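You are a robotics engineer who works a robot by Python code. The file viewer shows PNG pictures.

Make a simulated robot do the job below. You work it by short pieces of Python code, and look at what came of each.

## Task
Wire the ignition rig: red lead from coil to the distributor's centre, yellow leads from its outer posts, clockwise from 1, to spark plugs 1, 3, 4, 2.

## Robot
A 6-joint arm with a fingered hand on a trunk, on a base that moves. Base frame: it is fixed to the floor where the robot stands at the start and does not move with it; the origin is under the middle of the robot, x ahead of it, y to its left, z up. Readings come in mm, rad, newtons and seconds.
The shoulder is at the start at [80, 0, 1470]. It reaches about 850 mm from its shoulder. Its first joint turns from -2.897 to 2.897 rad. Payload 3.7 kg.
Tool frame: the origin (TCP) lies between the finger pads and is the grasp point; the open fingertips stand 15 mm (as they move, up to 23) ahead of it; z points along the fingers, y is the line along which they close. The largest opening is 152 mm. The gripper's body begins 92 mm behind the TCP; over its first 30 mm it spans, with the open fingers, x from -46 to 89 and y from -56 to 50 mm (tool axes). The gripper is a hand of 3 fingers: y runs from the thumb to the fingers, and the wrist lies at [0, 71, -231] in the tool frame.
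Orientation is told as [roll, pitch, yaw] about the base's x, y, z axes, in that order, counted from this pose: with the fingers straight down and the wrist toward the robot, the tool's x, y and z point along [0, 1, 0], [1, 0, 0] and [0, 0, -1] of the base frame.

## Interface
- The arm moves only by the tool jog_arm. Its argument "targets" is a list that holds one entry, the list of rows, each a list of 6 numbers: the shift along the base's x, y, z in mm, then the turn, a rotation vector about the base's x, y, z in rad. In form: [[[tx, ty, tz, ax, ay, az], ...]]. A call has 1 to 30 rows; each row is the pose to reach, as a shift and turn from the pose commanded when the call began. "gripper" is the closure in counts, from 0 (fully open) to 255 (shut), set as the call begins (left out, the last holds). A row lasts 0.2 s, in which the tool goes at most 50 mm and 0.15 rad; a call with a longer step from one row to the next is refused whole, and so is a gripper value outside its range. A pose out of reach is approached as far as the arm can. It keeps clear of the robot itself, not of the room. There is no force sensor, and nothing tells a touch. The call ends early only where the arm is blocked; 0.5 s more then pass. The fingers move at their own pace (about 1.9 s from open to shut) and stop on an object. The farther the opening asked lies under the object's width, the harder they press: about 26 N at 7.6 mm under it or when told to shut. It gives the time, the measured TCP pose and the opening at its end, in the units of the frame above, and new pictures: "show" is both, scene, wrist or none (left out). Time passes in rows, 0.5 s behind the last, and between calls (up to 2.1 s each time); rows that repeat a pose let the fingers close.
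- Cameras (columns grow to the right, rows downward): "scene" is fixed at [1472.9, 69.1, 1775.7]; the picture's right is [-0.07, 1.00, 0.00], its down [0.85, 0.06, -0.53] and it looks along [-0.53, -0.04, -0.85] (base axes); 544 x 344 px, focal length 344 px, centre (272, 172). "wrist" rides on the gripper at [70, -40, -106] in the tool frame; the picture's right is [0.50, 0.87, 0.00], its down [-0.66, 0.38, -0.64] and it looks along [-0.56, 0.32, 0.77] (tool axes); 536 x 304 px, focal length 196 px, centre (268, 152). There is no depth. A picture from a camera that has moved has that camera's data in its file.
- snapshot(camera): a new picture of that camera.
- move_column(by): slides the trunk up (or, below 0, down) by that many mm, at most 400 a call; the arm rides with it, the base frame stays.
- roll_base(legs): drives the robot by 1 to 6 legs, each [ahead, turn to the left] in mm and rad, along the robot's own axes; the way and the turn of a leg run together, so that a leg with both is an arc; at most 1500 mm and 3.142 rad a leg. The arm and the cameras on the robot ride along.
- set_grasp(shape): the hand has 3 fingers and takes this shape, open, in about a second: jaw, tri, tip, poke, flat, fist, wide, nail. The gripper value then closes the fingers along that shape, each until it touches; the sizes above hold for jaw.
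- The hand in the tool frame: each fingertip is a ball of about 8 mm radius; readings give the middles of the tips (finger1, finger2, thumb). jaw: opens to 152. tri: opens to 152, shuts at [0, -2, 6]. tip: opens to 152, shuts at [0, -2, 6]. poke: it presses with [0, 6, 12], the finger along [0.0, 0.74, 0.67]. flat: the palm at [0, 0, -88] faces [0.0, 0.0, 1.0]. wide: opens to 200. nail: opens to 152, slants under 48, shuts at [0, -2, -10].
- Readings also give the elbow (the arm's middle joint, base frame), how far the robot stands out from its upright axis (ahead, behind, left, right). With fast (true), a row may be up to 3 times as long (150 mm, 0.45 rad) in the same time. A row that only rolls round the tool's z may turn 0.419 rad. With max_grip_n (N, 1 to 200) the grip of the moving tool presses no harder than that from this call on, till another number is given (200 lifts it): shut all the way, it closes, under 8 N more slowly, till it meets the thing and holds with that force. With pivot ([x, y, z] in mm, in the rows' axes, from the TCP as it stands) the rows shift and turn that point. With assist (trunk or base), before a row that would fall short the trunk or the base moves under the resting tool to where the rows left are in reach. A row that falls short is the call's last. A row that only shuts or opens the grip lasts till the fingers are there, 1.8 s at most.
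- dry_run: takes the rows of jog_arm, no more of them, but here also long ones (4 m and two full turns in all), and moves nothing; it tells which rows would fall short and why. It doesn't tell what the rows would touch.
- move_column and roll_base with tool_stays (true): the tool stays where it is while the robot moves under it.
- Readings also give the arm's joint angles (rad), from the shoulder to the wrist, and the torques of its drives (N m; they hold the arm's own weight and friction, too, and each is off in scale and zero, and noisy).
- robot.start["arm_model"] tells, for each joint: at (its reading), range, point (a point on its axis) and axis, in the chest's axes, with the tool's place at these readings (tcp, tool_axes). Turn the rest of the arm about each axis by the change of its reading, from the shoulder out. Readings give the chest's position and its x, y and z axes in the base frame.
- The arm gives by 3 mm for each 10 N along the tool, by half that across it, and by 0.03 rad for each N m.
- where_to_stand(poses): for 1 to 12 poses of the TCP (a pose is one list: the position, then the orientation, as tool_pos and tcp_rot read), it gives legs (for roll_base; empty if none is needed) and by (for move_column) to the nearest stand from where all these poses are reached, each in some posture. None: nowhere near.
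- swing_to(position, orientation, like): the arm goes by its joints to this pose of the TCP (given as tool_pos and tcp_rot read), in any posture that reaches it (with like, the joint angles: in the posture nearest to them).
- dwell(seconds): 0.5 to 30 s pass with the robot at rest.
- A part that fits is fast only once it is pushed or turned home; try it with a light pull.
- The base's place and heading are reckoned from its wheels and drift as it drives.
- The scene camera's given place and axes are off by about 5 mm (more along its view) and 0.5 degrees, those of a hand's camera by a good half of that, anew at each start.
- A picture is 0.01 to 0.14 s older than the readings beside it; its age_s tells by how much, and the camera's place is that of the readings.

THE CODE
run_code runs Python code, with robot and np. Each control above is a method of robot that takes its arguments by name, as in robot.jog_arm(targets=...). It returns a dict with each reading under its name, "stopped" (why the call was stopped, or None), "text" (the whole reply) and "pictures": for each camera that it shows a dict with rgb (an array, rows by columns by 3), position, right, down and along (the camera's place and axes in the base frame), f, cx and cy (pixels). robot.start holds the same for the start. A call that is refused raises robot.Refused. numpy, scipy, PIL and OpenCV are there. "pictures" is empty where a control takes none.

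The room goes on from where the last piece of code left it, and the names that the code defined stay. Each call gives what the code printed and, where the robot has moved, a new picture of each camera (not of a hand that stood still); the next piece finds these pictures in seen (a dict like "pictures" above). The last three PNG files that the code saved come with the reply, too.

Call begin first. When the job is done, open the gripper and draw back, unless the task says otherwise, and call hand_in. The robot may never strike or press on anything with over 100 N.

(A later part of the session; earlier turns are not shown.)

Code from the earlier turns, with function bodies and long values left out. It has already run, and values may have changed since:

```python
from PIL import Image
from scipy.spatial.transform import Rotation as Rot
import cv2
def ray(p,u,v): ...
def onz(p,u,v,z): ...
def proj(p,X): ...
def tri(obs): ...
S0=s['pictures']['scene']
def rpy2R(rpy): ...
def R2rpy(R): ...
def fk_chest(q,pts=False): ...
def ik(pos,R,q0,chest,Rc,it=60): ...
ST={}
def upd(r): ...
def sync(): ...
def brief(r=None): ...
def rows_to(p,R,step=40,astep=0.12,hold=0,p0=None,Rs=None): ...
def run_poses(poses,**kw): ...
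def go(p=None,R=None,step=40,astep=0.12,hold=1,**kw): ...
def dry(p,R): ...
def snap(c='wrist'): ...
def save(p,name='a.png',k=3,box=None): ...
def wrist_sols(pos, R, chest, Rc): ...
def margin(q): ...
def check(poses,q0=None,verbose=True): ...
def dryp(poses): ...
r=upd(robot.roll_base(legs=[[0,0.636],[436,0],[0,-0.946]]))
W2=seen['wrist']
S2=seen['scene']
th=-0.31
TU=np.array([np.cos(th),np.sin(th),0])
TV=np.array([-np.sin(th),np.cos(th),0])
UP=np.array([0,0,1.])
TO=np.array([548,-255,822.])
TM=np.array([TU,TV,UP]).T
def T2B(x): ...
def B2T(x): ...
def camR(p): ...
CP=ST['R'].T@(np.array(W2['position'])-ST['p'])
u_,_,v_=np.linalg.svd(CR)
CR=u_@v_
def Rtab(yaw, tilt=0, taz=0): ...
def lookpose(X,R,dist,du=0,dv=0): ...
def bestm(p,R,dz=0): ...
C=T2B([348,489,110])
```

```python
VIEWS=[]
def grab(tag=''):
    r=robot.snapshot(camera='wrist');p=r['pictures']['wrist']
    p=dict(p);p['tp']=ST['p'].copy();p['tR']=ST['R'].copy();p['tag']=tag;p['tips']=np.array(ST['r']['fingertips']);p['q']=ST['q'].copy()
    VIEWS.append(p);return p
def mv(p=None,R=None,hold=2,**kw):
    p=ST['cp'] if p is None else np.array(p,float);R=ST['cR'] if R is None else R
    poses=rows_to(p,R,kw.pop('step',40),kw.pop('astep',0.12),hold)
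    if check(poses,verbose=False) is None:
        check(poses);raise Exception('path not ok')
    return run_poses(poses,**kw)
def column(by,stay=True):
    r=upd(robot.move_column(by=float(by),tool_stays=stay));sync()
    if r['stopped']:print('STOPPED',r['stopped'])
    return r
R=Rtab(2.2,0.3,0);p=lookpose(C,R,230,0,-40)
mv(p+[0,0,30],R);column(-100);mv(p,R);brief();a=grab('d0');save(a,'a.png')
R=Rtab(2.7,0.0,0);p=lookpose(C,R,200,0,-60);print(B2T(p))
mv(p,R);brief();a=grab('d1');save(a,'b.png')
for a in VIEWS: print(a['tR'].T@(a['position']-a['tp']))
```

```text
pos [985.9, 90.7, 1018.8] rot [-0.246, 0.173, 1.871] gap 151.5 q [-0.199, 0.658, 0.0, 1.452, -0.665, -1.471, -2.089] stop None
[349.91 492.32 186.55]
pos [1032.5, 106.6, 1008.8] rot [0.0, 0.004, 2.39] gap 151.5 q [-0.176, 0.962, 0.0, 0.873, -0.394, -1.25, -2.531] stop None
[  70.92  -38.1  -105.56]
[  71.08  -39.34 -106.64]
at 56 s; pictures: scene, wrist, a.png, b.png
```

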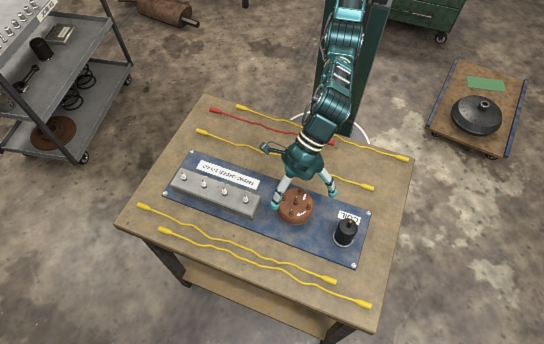

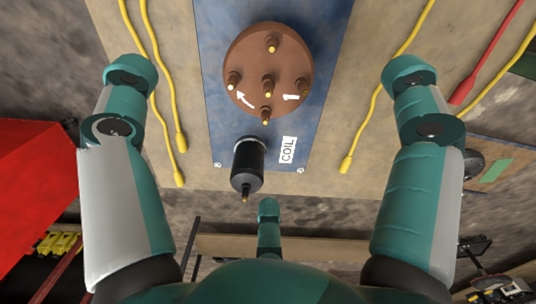

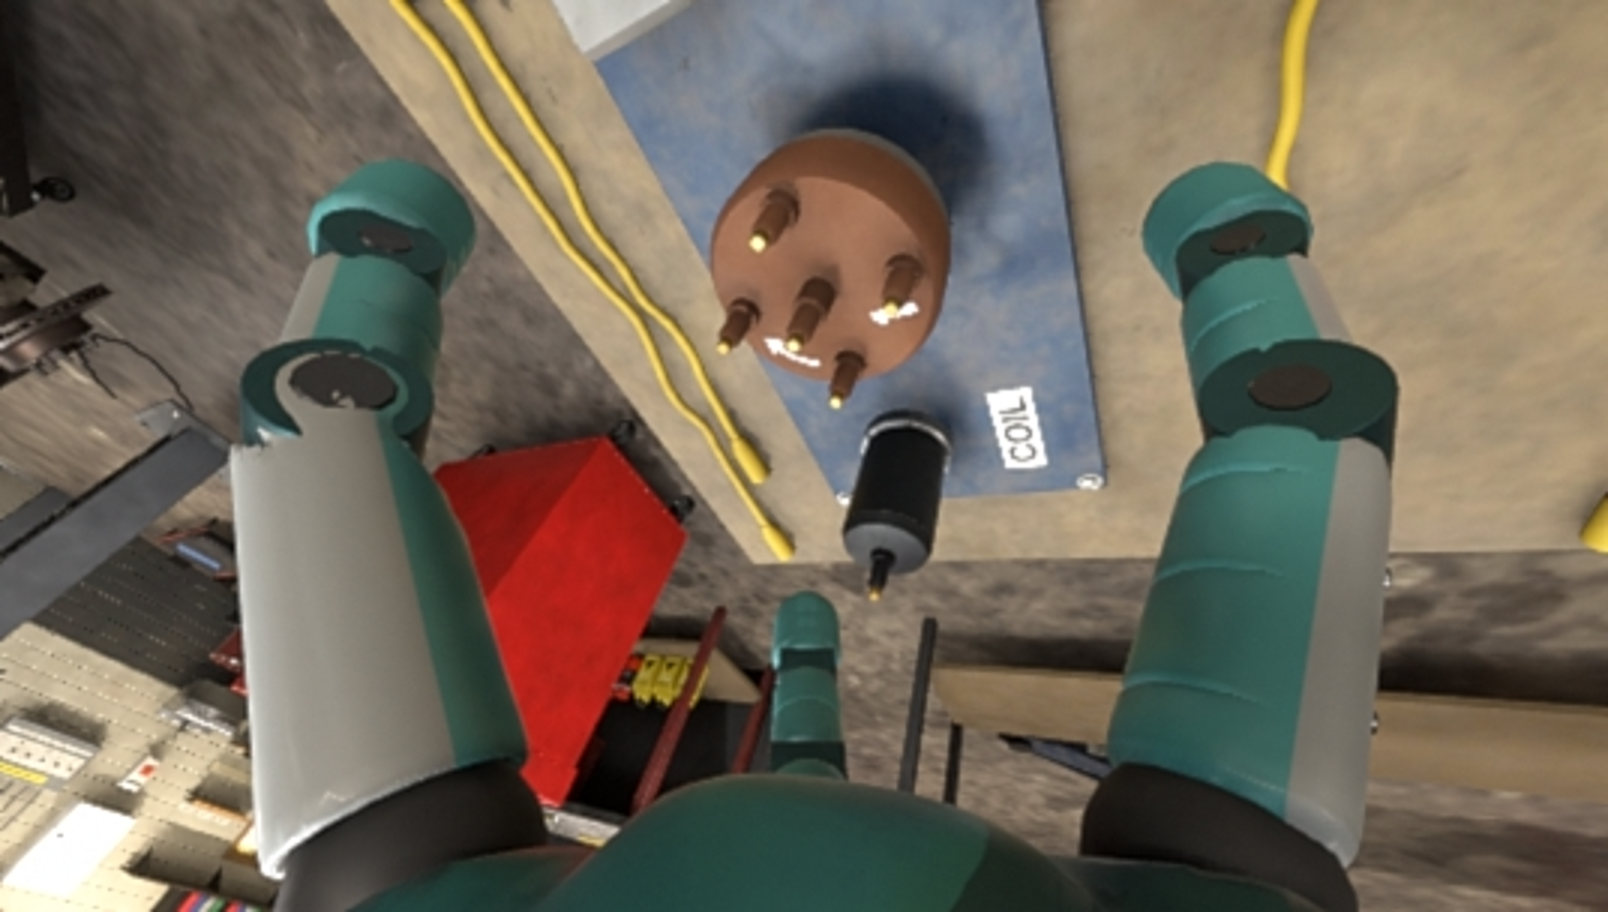

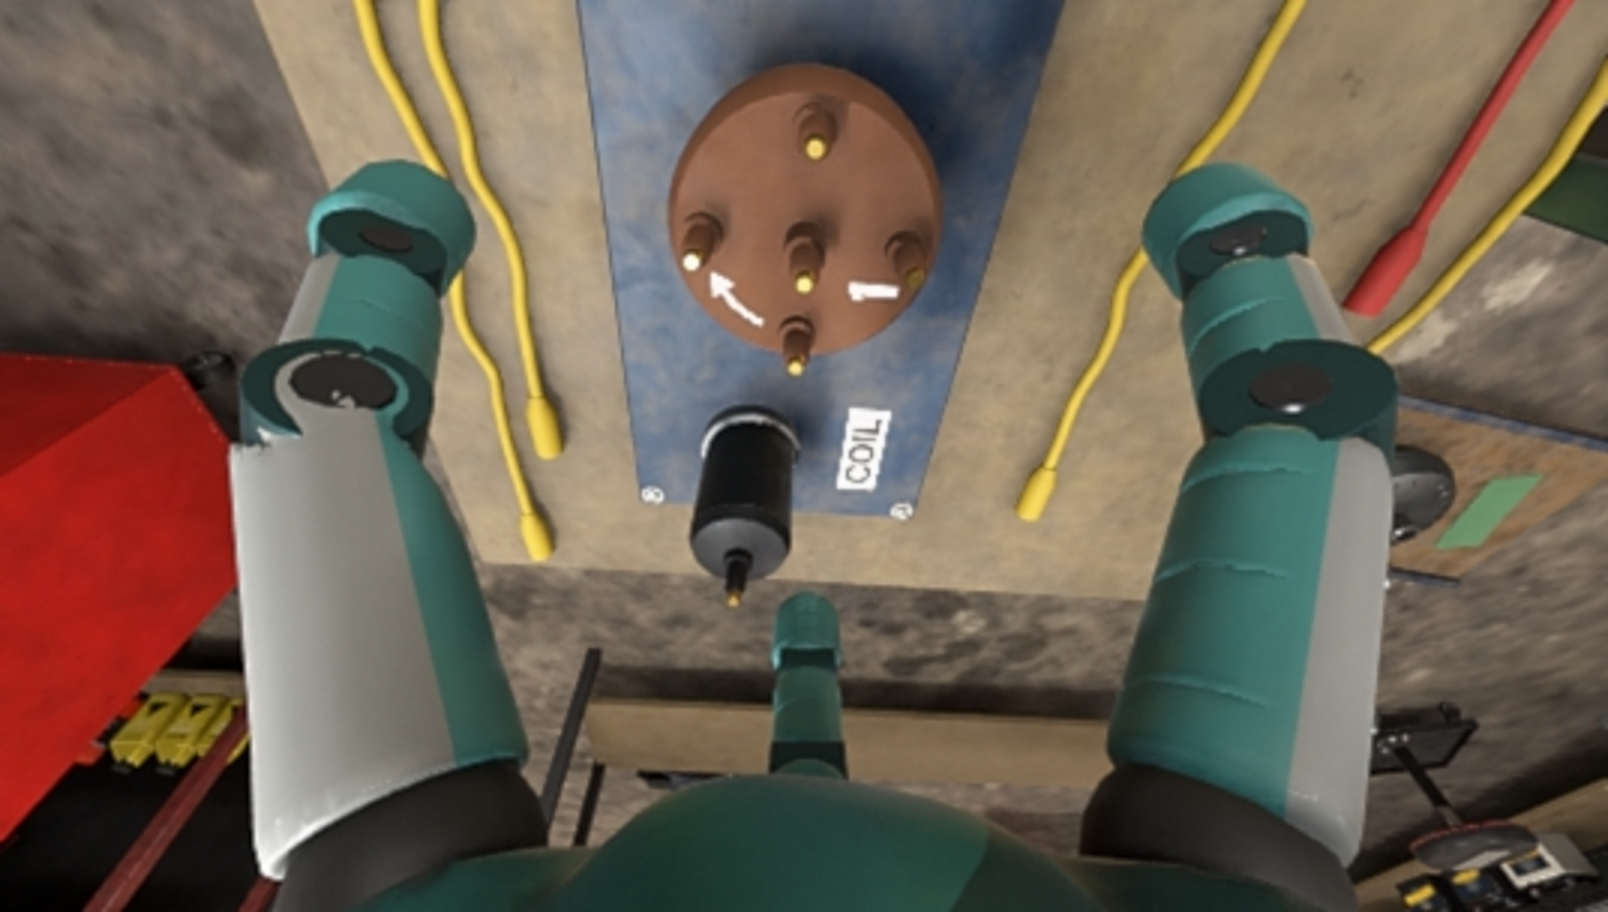

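```python
def montage(ps,name='a.png',k=1.5,cols=2,box=None):
    ims=[Image.fromarray(p['rgb']) for p in ps]
    if box: ims=[i.crop(box) for i in ims]
    w,h=int(ims[0].width*k),int(ims[0].height*k)
    M=Image.new('RGB',(w*cols,h*((len(ims)+cols-1)//cols)))
    for i,im in enumerate(ims):M.paste(im.resize((w,h),Image.BICUBIC),((i%cols)*w,(i//cols)*h))
    M.save(name)
plan=[([345,590,190],Rtab(2.7,0.1,0)),([300,560,190],Rtab(2.0,0.2,0)),([300,400,180],Rtab(2.4,0.1,0)),([330,260,160],Rtab(2.4,0.1,0)),([290,120,160],Rtab(2.3,0.2,0))]
for t,R in plan:
    print(t,bestm(T2B(t),R)[0])
for t,R in plan:
    mv(T2B(t),R,hold=3);brief();grab()
montage(VIEWS[2:6],'a.png');save(VIEWS[6],'b.png')
```

```text
[345, 590, 190] 0.6733401427434913
[300, 560, 190] 0.3347560281791906
[300, 400, 180] 0.5632111349098139
[330, 260, 160] 0.41727431076448784
[290, 120, 160] 0.27302682528230626
pos [1053.8, 200.7, 1010.8] rot [-0.04, 0.091, 2.388] gap 151.5 q [-0.358, 0.937, 0.0, 0.902, -0.531, -1.248, -2.33] stop None
pos [1005.4, 186.1, 1010.9] rot [-0.178, 0.085, 1.681] gap 151.5 q [-0.386, 0.826, 0.0, 1.133, -0.773, -1.674, -1.766] stop None
pos [958.0, 35.3, 1003.4] rot [-0.063, 0.074, 2.082] gap 151.5 q [-0.047, 0.712, 0.0, 1.351, -0.476, -1.44, -2.435] stop None
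pos [939.8, -108.8, 984.3] rot [-0.063, 0.074, 2.082] gap 151.5 q [0.216, 0.836, 0.0, 1.019, -0.337, -1.154, -2.581] stop None
pos [860.1, -230.5, 982.4] rot [-0.145, 0.135, 1.981] gap 151.5 q [0.494, 0.822, 0.0, 1.014, -0.166, -1.011, -2.733] stop None
at 64 s; pictures: scene, wrist, a.png, b.png
```

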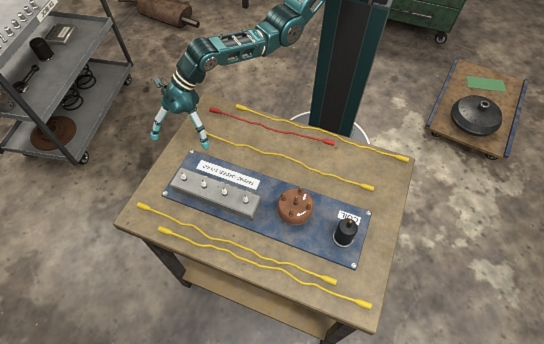

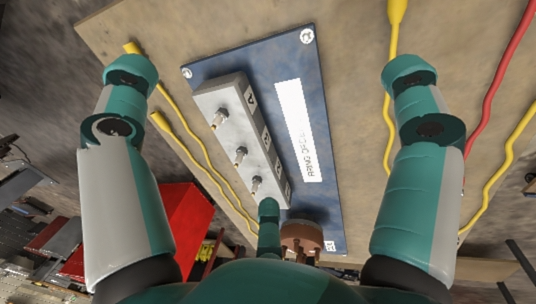

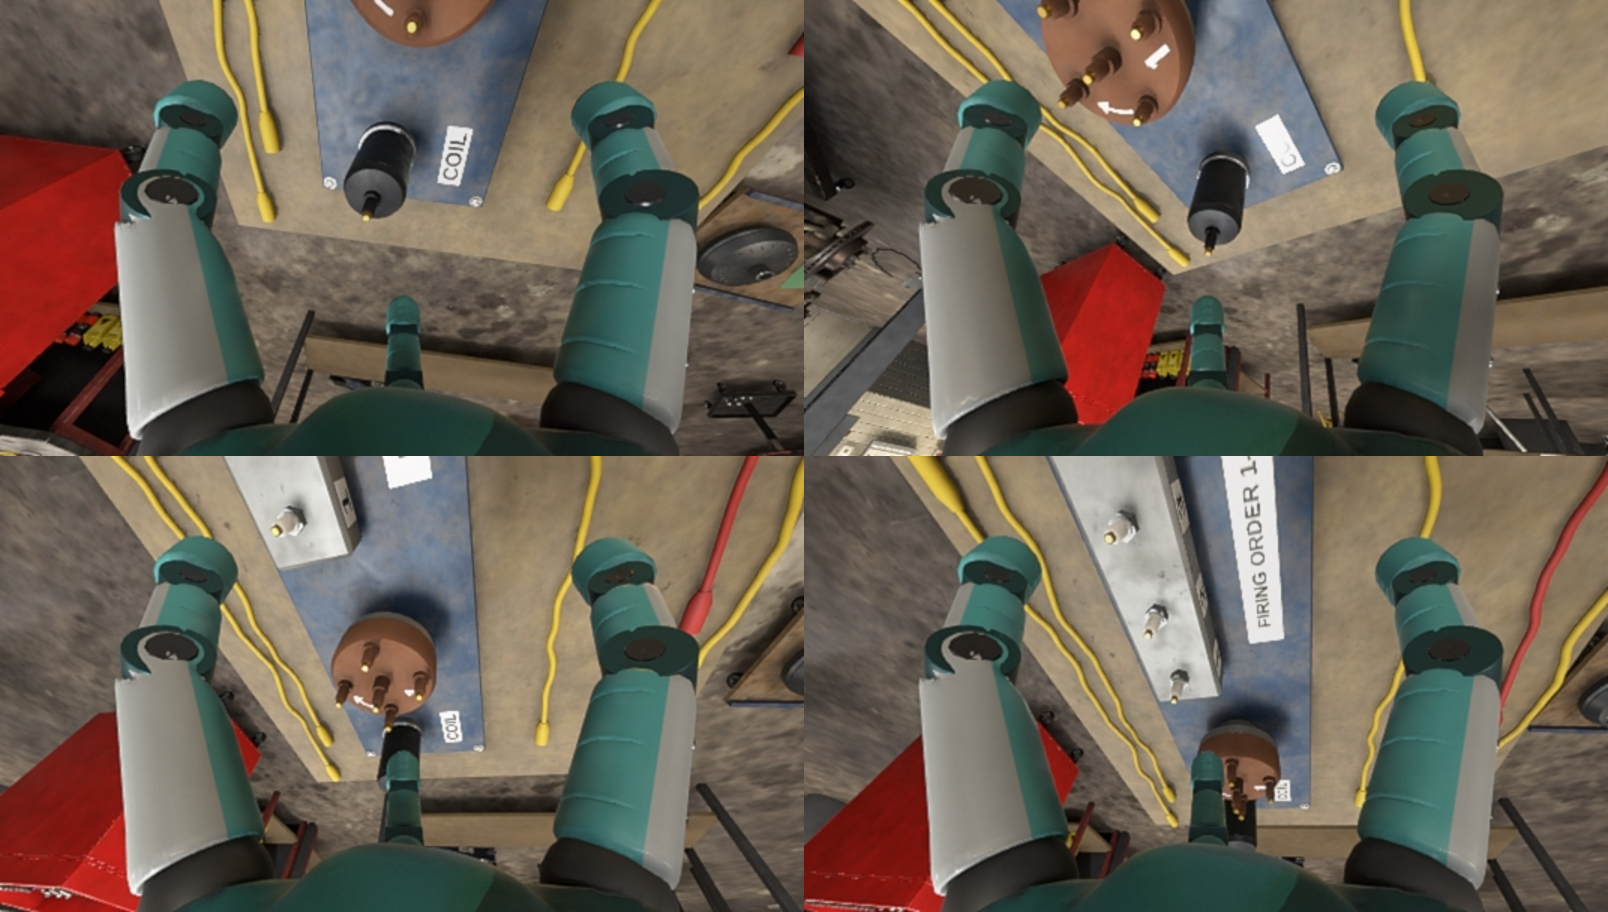

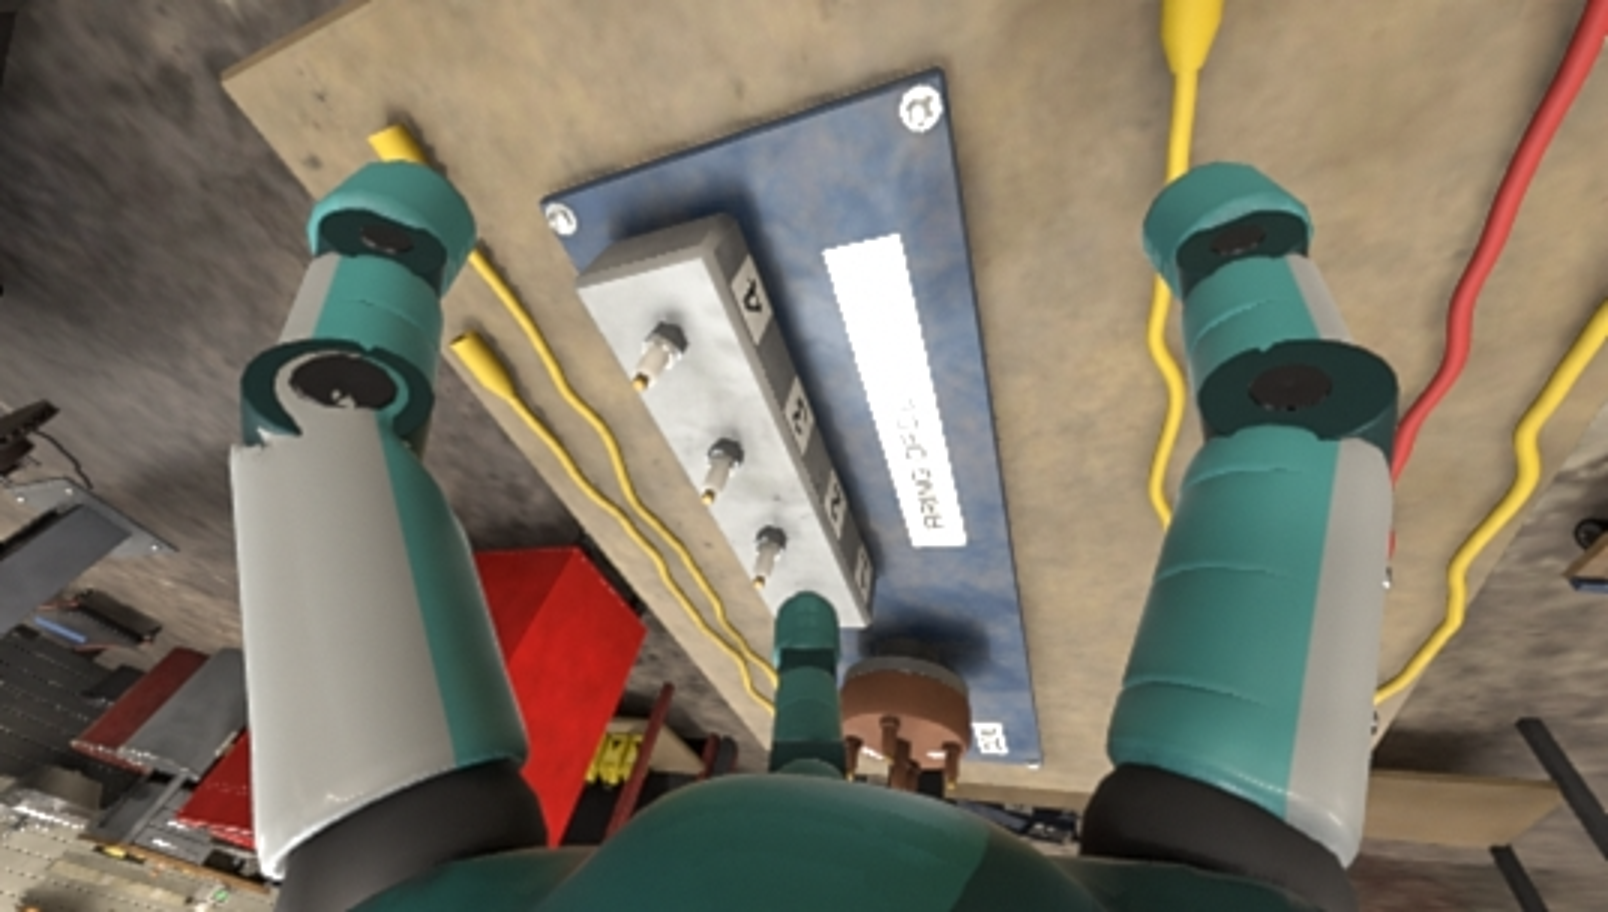

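```python
plan=[([270,150,150],Rtab(1.6,0.5,0)),([270,290,150],Rtab(1.5,0.6,0)),([255,480,170],Rtab(1.5,0.6,0)),([290,620,175],Rtab(1.7,0.6,0))]
for t,R in plan:
    print(t,bestm(T2B(t),R))
n0=len(VIEWS)
for t,R in plan:
    mv(T2B(t),R,hold=3);brief();grab()
montage(VIEWS[n0:],'a.png',k=3,box=(130,0,400,200))
```

```text
[270, 150, 150] (np.float64(0.7878907614523161), array([ 0.45,  0.6 ,  0.  ,  1.35, -0.44, -1.22, -1.89]))
[270, 290, 150] (np.float64(0.5782001117917723), array([ 0.16,  0.42,  0.  ,  1.63, -0.6 , -1.43, -1.57]))
[255, 480, 170] (np.float64(0.25758443240785245), array([-0.3 ,  0.43,  0.  ,  1.7 , -0.83, -1.75, -1.32]))
[290, 620, 175] (np.float64(0.3208555002981428), array([-0.56,  0.65,  0.  ,  1.28, -0.94, -1.69, -1.17]))
pos [850.2, -194.6, 973.2] rot [-0.496, 0.014, 1.286] gap 151.5 q [0.445, 0.599, 0.0, 1.356, -0.443, -1.232, -1.888] stop None
pos [894.7, -60.5, 969.4] rot [-0.597, -0.04, 1.199] gap 151.5 q [0.155, 0.422, 0.0, 1.623, -0.609, -1.429, -1.559] stop None
pos [939.8, 120.3, 989.1] rot [-0.597, -0.04, 1.199] gap 151.5 q [-0.297, 0.436, 0.0, 1.677, -0.827, -1.74, -1.309] stop None
pos [1013.4, 246.6, 997.1] rot [-0.595, 0.072, 1.368] gap 151.5 q [-0.564, 0.656, 0.0, 1.278, -0.942, -1.688, -1.173] stop None
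at 71 s; pictures: scene, wrist, a.png
```

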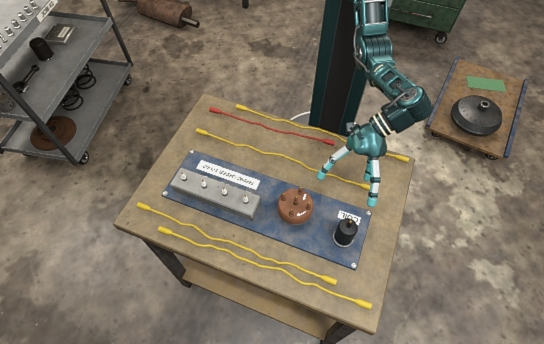

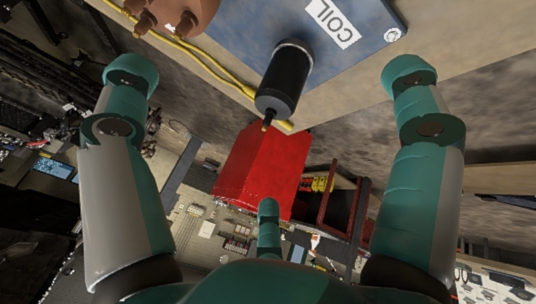

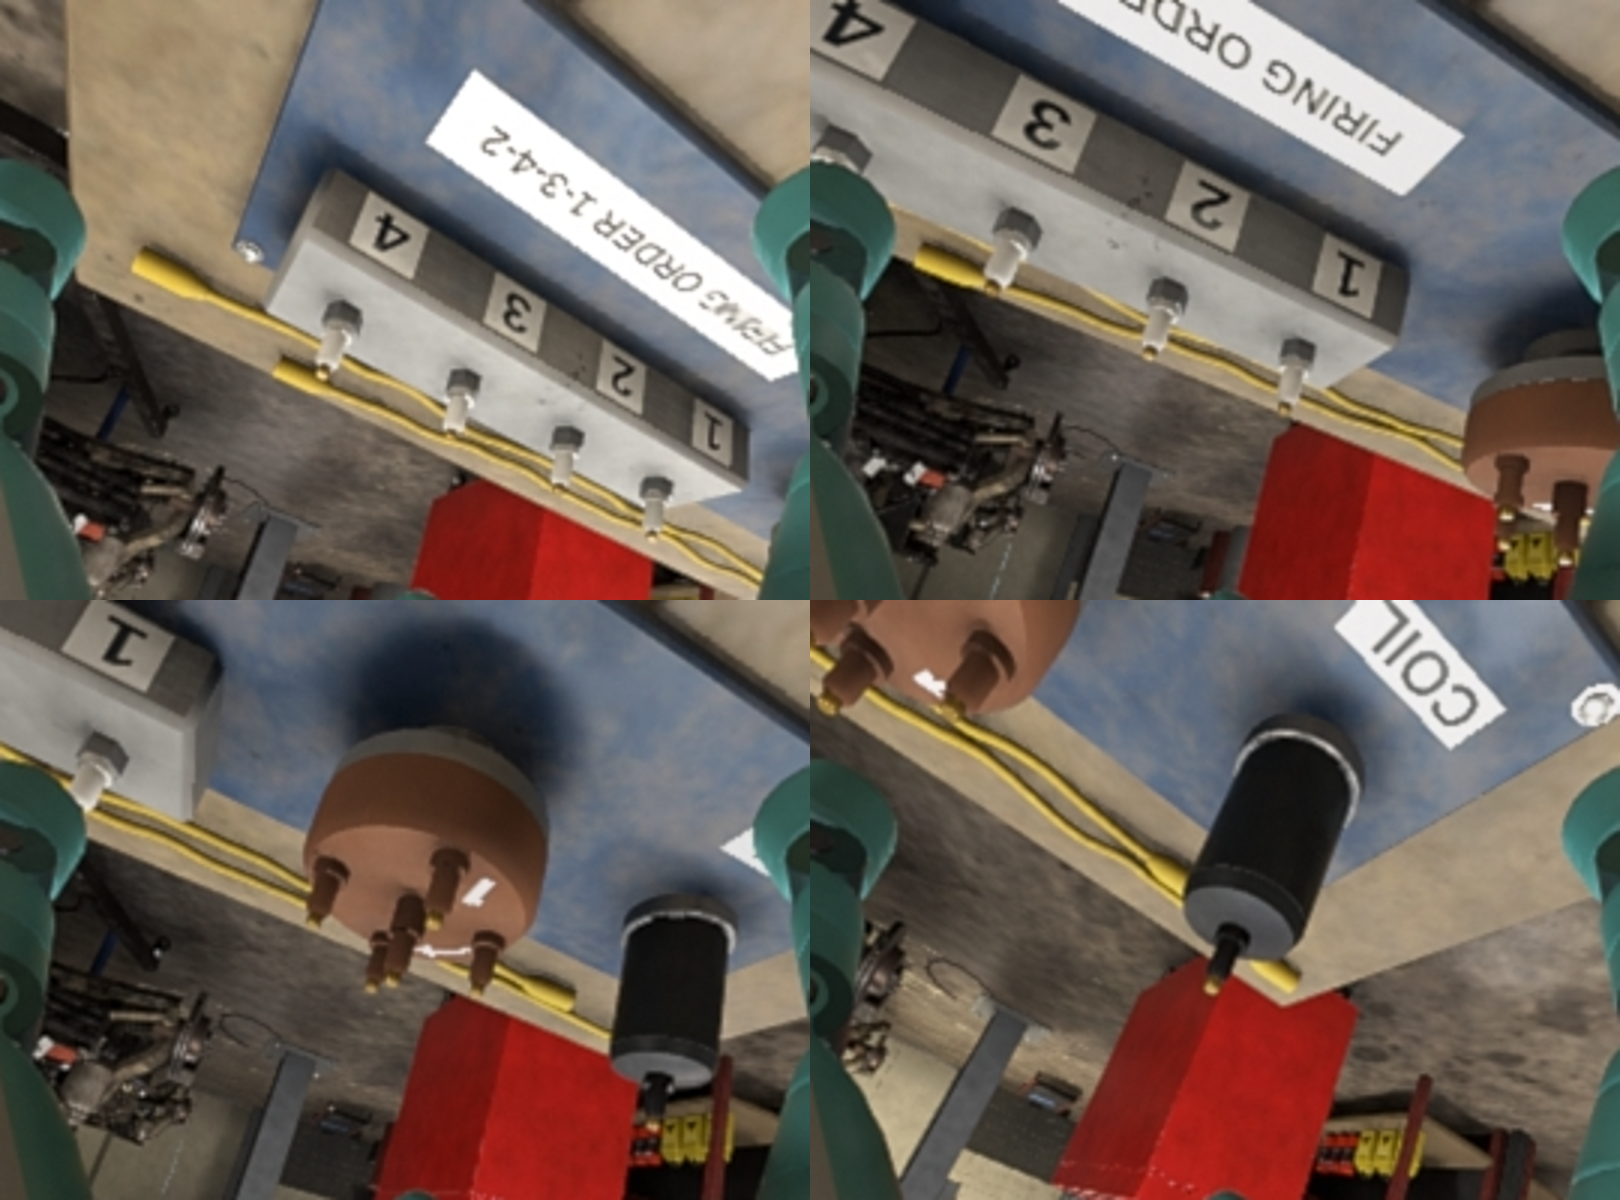

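```python
OBS=[]
def add(vi,k,ox,oy,cx0=0,cy0=0,**pts):
    for n,(x,y) in pts.items():OBS.append((vi,n,(x-ox)/k+cx0,(y-oy)/k+cy0))
add(0,3,0,0,DR=(758,241),DC=(794,344),DF=(723,348),DL=(836,402),DN=(891,311),CO=(875,597),sNL=(1089,481))
add(1,3,0,0,DR=(816,147),DC=(804,284),DF=(691,261),DL=(795,367),DN=(915,277),CO=(734,601),sNL=(902,511),sFL=(652,494))
add(2,1.5,0,0,CO=(366,217),DL=(412,26),sNL=(476,201),sFL=(330,183))
add(3,1.5,804,0,CO=(1208,253),DN=(1136,33),DC=(1087,79),DL=(1136,122),DF=(1062,104),DR=(1042,12),sNL=(1332,168))
add(4,1.5,0,456,P1=(276,530),DR=(365,668),DN=(418,698),sNL=(478,748))
add(5,1.5,804,456,P3=(1109,538),P2=(1148,635),P1=(1174,701))
add(6,3,0,0,P4=(640,386),P3=(706,499),P2=(758,585),sNR=(920,107),sFR=(561,219))
add(7,3,0,0,130,0,P4=(323,375),P3=(452,433),P2=(560,489),P1=(651,535),sFR=(250,252))
add(8,3,810,0,130,0,P3=(993,290),P2=(1151,351),P1=(1286,410),DR=(1508,514))
add(9,3,0,600,130,0,DR=(314,920),DN=(434,922),DC=(393,981),DF=(371,989),DL=(478,989))
add(10,3,810,600,130,0,CO=(1211,990),DC=(829,708),DL=(954,711),sNL=(1594,706))
names=sorted(set(o[1] for o in OBS));X0={}
for n in names:
    ob=[(VIEWS[o[0]],o[2],o[3]) for o in OBS if o[1]==n]
    if len(ob)>1:
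        X,e=tri(ob);X0[n]=X;print(n,B2T(X),np.abs(e).max())
for a in VIEWS: print(a['tR'].T@(a['position']-a['tp']),Rot.from_matrix(CR.T@a['tR'].T@camR(a)).as_rotvec()*1000)
```

```text
CO [371.52 642.97 125.44] 1.5
DC [353.01 491.46 116.26] 17.6
DF [386.85 488.41 106.65] 0.8
DL [351.48 525.84 104.52] 1.6
DN [313.72 488.59 106.31] 1.3
DR [350.48 451.77 105.21] 0.8
P1 [385.7  348.47  82.2 ] 0.8
P2 [385.56 281.24  81.45] 0.9
P3 [385.72 212.95  81.41] 1.9
P4 [382.82 144.84  84.25] 0.3
sFL [438.   692.7    6.23] 0.5
sFR [432.46  93.71   8.72] 0.7
sNL [267.46 692.99   7.61] 1.1
[  70.92  -38.1  -105.56] [-1.55  1.02 -1.74]
[  71.08  -39.34 -106.64] [ 0.91 -0.85  0.72]
[  69.82  -42.01 -105.38] [-0.02 -1.46  0.76]
[  71.16  -40.72 -106.76] [-3.14  3.03 -0.79]
[  71.68  -40.84 -107.59] [ 2.01  0.68 -3.5 ]
[  71.02  -40.48 -106.47] [-0.39  0.16 -0.46]
[  71.6   -39.87 -106.36] [-1.49  2.53  2.6 ]
[  71.36  -41.14 -105.84] [-1.75  0.03  1.38]
[  69.64  -42.18 -106.01] [ 1.12  1.48 -0.74]
[  68.97  -41.03 -105.14] [-0.54 -0.86 -1.  ]
[  70.72  -41.73 -106.09] [ 0.29  1.89 -0.19]
at 71 s; pictures: none, as the robot has not moved
```

```python
OBS=[(v,'DF',x,y) if (v==10 and n=='DC') else (v,n,x,y) for v,n,x,y in OBS]
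OBS=[o for o in OBS if o[1]!='sNR']
from scipy.optimize import least_squares
CPn=np.array([70,-40,-106.])
def bundle(src,OBS,sp=0.8,sr=0.002,spx=0.4):
    names=sorted(set(o[1] for o in OBS));vs=sorted(set(o[0] for o in OBS))
    Xi=np.array([tri([(VIEWS[o[0]],o[2],o[3]) for o in OBS if o[1]==n])[0] for n in names])
    def base(v):
        a=VIEWS[v]
        if src=='cam':return np.array(a['position']),camR(a)
        if src=='tool':return a['tp']+a['tR']@CPn,a['tR']@CR
        if src=='avg':
            return (np.array(a['position'])+a['tp']+a['tR']@CPn)/2,Rot.from_matrix([camR(a),a['tR']@CR]).mean().as_matrix()
    B={v:base(v) for v in vs}
    def f(x,full=False):
        m=x[:6];X=x[7:7+3*len(names)].reshape(-1,3);D=x[7+3*len(names):].reshape(-1,6);res=[]
        cams={}
        for i,v in enumerate(vs):
            p,R=B[v];cams[v]=(p+R@m[:3]+D[i,:3],Rot.from_rotvec(D[i,3:]).as_matrix()@R@Rot.from_rotvec(m[3:]).as_matrix())
        for v,n,u,w in OBS:
            p,R=cams[v];d=R.T@(X[names.index(n)]-p);ff=195.9+x[6]
            res+=[(268+ff*d[0]/d[2]-u)/spx,(152+ff*d[1]/d[2]-w)/spx]
        if full:return m,X,D,np.array(res)*spx
        return np.r_[res,(D[:,:3]/sp).ravel(),(D[:,3:]/sr).ravel(),m[:3]/3,m[3:]/0.006,x[6]/0.5]
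    r=least_squares(f,np.r_[np.zeros(7),Xi.ravel(),np.zeros(6*len(vs))],loss='soft_l1',f_scale=2)
    m,X,D,res=f(r.x,True)
    print(src,'cost %.1f'%r.cost,'mount',m[:3],m[3:]*1000,'df',r.x[6],'pose rms',D[:,:3].std().round(2),(D[:,3:].std()*1000).round(2),'px',res.std().round(2))
    return m,dict(zip(names,X)),D
for src in ('cam','tool','avg'):
    m,XX,D=bundle(src,OBS)
    for n in XX:print('  ',n,B2T(XX[n]))
```

```text
cam cost 26.9 mount [-1.96  1.47 -0.12] [-0.09  1.23 -1.13] df -0.1664164904479966 pose rms 0.36 0.49 px 0.27
   CO [373.15 642.73 127.27]
   DC [352.69 488.83 117.4 ]
   DF [389.65 488.81 107.31]
   DL [353.13 525.79 106.21]
   DN [315.82 488.74 107.45]
   DR [352.68 451.95 106.56]
   P1 [386.86 348.41  84.19]
   P2 [386.48 280.58  83.57]
   P3 [386.59 212.43  83.77]
   P4 [383.09 143.9   87.38]
   sFL [440.28 696.39   4.07]
   sFR [432.29  93.19  12.49]
   sNL [269.03 692.6    9.56]
tool cost 28.5 mount [-2.43  1.38 -0.26] [-0.62  3.08 -3.98] df -0.0966318042491614 pose rms 0.41 0.62 px 0.26
   CO [373.03 643.26 127.52]
   DC [353.4  489.64 117.27]
   DF [390.24 489.61 107.43]
   DL [353.52 526.54 106.3 ]
   DN [316.53 489.53 107.13]
   DR [353.4  452.72 106.43]
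   P1 [387.5  349.71  83.94]
   P2 [387.35 281.68  83.46]
   P3 [387.61 213.48  83.82]
   P4 [384.5  144.92  87.66]
   sFL [439.79 697.17   4.69]
   sFR [434.25  94.16  12.73]
   sNL [269.13 692.3   10.48]
avg cost 24.9 mount [-2.17  1.45 -0.2 ] [-0.34  2.1  -2.53] df -0.13116393111573005 pose rms 0.28 0.44 px 0.26
   CO [373.09 643.01 127.41]
   DC [353.03 489.24 117.36]
   DF [389.93 489.22 107.39]
   DL [353.32 526.18 106.27]
   DN [316.16 489.15 107.31]
   DR [353.02 452.35 106.52]
   P1 [387.16 349.08  84.09]
   P2 [386.9  281.16  83.54]
   P3 [387.08 212.98  83.81]
   P4 [383.78 144.43  87.53]
   sFL [440.04 696.79   4.39]
   sFR [433.27  93.69  12.61]
   sNL [269.08 692.47  10.03]
at 71 s; pictures: none, as the robot has not moved
```

```python
m,XX,D=bundle('avg',OBS)
mv(T2B([200,560,180]),Rtab(2.0,0.3,0))
n0=len(VIEWS)
plan=[([60,520,80],Rtab(2.1,0,0)),([55,505,40],Rtab(1.6,0.1,0)),([55,520,45],Rtab(2.6,0,0))]
for t,R in plan: print(t,bestm(T2B(t),R),bestm(T2B(t),R,100))
column(100)
for t,R in plan:
    mv(T2B(t),R,hold=3);brief();grab()
montage(VIEWS[n0:],'a.png',k=4,box=(170,40,370,190))
```

```text
avg cost 24.9 mount [-2.17  1.45 -0.2 ] [-0.34  2.1  -2.53] df -0.13116393111573005 pose rms 0.28 0.44 px 0.26
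[60, 520, 80] (np.float64(0.09656110716528254), array([-0.48,  0.14,  0.  ,  1.94, -0.75, -1.91, -1.96])) (np.float64(0.3774210218867664), array([-0.48,  0.08,  0.  ,  1.62, -0.7 , -1.63, -1.71]))
[55, 505, 40] (-1, None) (np.float64(0.27010809184580253), array([-0.46,  0.1 ,  0.  ,  1.44, -0.68, -1.74, -1.17]))
[55, 520, 45] (np.float64(0.47300406285805674), array([-0.45, -0.  ,  0.  ,  1.97, -0.56, -1.53, -2.27])) (np.float64(0.7911430272788937), array([-0.45, -0.02,  0.  ,  1.61, -0.6 , -1.22, -2.06]))
pos [761.8, 224.0, 902.3] rot [-0.002, 0.005, 1.792] gap 151.5 q [-0.494, 0.073, 0.0, 1.635, -0.705, -1.637, -1.7] stop None
pos [754.7, 210.2, 864.4] rot [-0.103, 0.002, 1.288] gap 151.5 q [-0.464, 0.101, 0.0, 1.449, -0.681, -1.744, -1.169] stop None
pos [759.4, 223.8, 867.0] rot [0.001, 0.003, 2.292] gap 151.5 q [-0.457, -0.023, 0.0, 1.613, -0.606, -1.218, -2.058] stop None
at 81 s; pictures: scene, wrist, a.png
```

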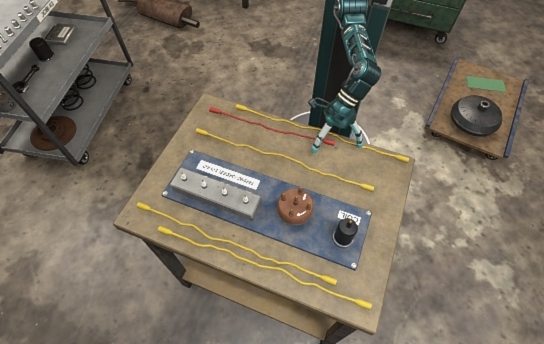

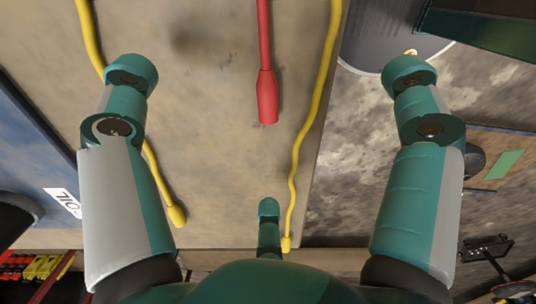

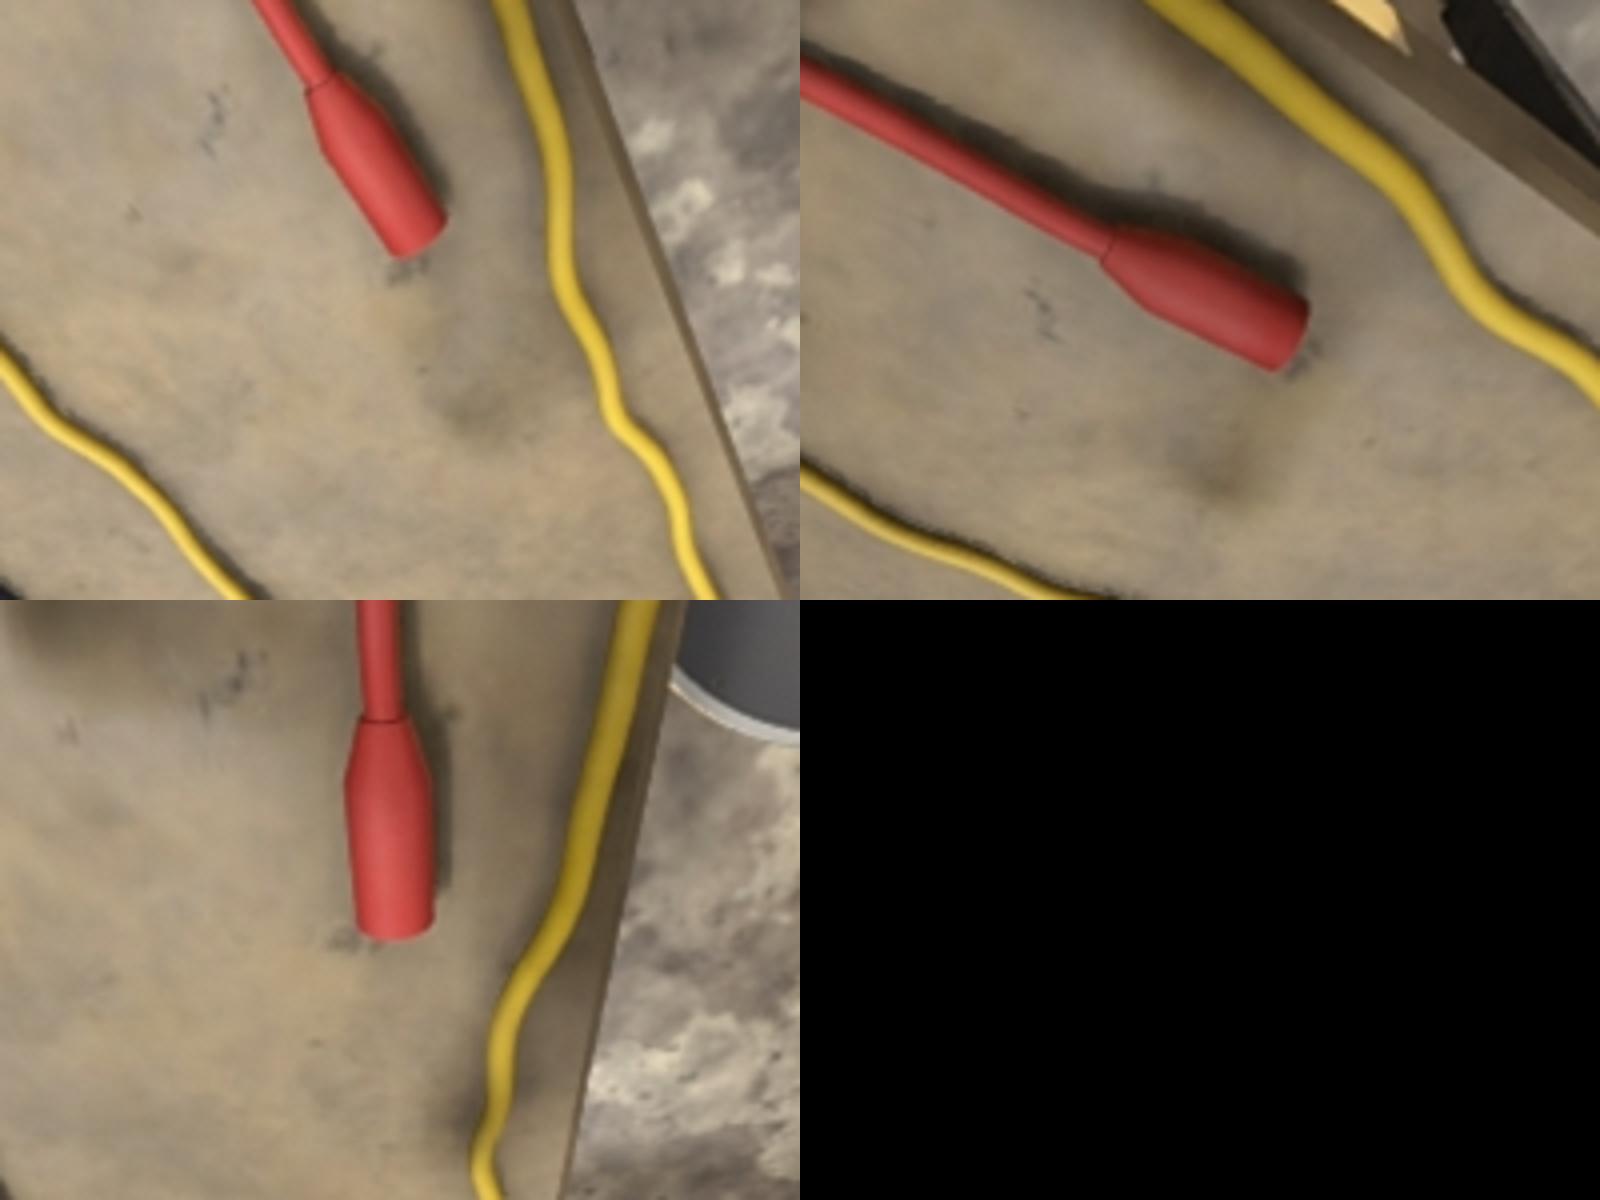

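```python
MOUNT=m.copy()
def cam(a):
    p=(np.array(a['position'])+a['tp']+a['tR']@CPn)/2;R=Rot.from_matrix([camR(a),a['tR']@CR]).mean().as_matrix()
    p=p+R@MOUNT[:3];R=R@Rot.from_rotvec(MOUNT[3:]).as_matrix()
    return dict(position=p,right=R[:,0],down=R[:,1],along=R[:,2],f=195.8,cx=268.,cy=152.,rgb=a['rgb'])
def cmap(rgb,col):
    f=rgb.astype(float);r,g,b=f[...,0],f[...,1],f[...,2]
    if col=='r': return (r-g)/(r+g+20)
    return (np.minimum(r,g*1.15)-b)/(r+b+20)
def contour(rgb,col,thr=None,k=4):
    c=cmap(rgb,col);thr=thr or (0.23 if col=='r' else 0.36)
    cb=cv2.resize(c,None,fx=k,fy=k,interpolation=cv2.INTER_LINEAR)
    cs,_=cv2.findContours((cb>thr).astype(np.uint8),cv2.RETR_LIST,cv2.CHAIN_APPROX_NONE)
    cs=[x[:,0,:][::3] for x in cs if len(x)>60]
    return (np.vstack(cs)+0.5)/k if cs else np.zeros((0,2))
ANG=np.linspace(0,2*np.pi,48,endpoint=False);DIRS=np.array([np.cos(np.linspace(0,2*np.pi,240,endpoint=False)),np.sin(np.linspace(0,2*np.pi,240,endpoint=False))])
def circ(c,ax,r):
    e1=np.cross(ax,[0.3,0.5,0.81]);e1/=np.linalg.norm(e1);e2=np.cross(ax,e1)
    return c+r*(np.outer(np.cos(ANG),e1)+np.outer(np.sin(ANG),e2))
def projn(c,X):
    d=np.atleast_2d(X)-c['position'];z=d@c['along']
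    return np.c_[c['cx']+c['f']*(d@c['right'])/z,c['cy']+c['f']*(d@c['down'])/z]
def bootpts(M,ax,sh):  # M mouth centre, ax from mouth to the cable
    r,L1,L2,r2=sh
    return np.vstack([circ(M,ax,r),circ(M+ax*L1,ax,r),circ(M+ax*L2,ax,r2)])
def sdist(P2,pts):
    h=(P2@DIRS).max(0);return (pts@DIRS-h).max(1)
def axis(az,el): return np.array([np.cos(az)*np.cos(el),np.sin(az)*np.cos(el),np.sin(el)])
vs=VIEWS[n0:n0+3];cs=[cam(a) for a in vs]
Mi,e=tri([(cs[0],170+422/4,40+235/4),(cs[1],170+490/4,40+337/4),(cs[2],170+395/4,40+322/4)]);print(B2T(Mi),e)
Ti,e=tri([(cs[0],170+323/4,40+85/4),(cs[1],170+310/4,40+247/4),(cs[2],170+383/4,40+122/4)]);print(B2T(Ti),e)
ax=(Ti-Mi)/np.linalg.norm(Ti-Mi)
x=np.r_[Mi,np.arctan2(ax[1],ax[0]),0,8.5,36,np.linalg.norm(Ti-Mi),5]
for it in range(3):
    sel=[]
    for c in cs:
        pts=contour(c['rgb'],'r');d=sdist(projn(c,bootpts(x[:3],axis(*x[3:5]),x[5:])),pts)
        tail=projn(c,x[:3]+axis(*x[3:5])*(x[7]+4))[0]
        sel.append(pts[(abs(d)<3)&(np.linalg.norm(pts-tail,axis=1)>7)])
    f=lambda x:np.concatenate([sdist(projn(c,bootpts(x[:3],axis(*x[3:5]),x[5:9])),p) for c,p in zip(cs,sel)]+[[(x[7]-np.linalg.norm(Ti-Mi))*2]])
    r=least_squares(f,x,loss='soft_l1',f_scale=0.5);x=r.x
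    print(B2T(x[:3]),x[3]-th,x[4],x[5:],r.fun.std())
```

```text
[ 55.25 526.24   8.55] [array([-1. ,  0.7]), array([0.6, 0. ]), array([ 1. , -0.7])]
[ 57.15 485.05   9.04] [array([-0.8,  0.2]), array([1. , 0.5]), array([ 0.8, -1. ])]
[ 55.76 525.95   7.97] -1.5312910209535588 -0.017299908320775815 [ 8.3  29.17 41.19  4.44] 0.5214297200266615
[ 55.76 525.95   7.97] -1.5312910209535588 -0.017299908320775815 [ 8.3  29.17 41.19  4.44] 0.5210531730167134
[ 55.76 525.95   7.97] -1.5312910209535588 -0.017299908320775815 [ 8.3  29.17 41.19  4.44] 0.5210531730167134
at 81 s; pictures: none, as the robot has not moved
```

```python
mv(T2B([100,500,150]),Rtab(2.4,0.2,0))
R=Rtab(2.4,0.9,0);p=T2B([380,420,420]);print(bestm(p,R))
mv(p,R)
ims=[];ws=[]
for shape in ('jaw','nail'):
    upd(robot.set_grasp(shape=shape))
    go(gripper=226,hold=12);print(shape,ST['r']['finger_gap'],ST['r']['fingertips'])
    ws.append(grab(shape));ims.append(snap('scene'))
montage(ws,'a.png',k=3,cols=1,box=(30,60,500,304))
c=proj(ims[0],ST['p']);print(c)
montage(ims,'b.png',k=6,box=(int(c[0])-65,max(0,int(c[1])-100),int(c[0])+65,int(c[1])+30))
```

```text
(np.float64(0.8679002480669595), array([-0.09,  0.58,  0.  ,  1.7 , -0.67, -0.94, -2.09]))
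jaw 16.2 [[13.9, 7.8, 5.8], [-14.5, 8.3, 5.9], [0.0, -17.6, 6.5]]
nail 17.5 [[15.1, 8.9, -9.4], [-15.2, 8.0, -10.2], [-0.6, -17.5, -10.2]]
[269.65 128.08]
at 96 s; pictures: scene, wrist, a.png, b.png
```

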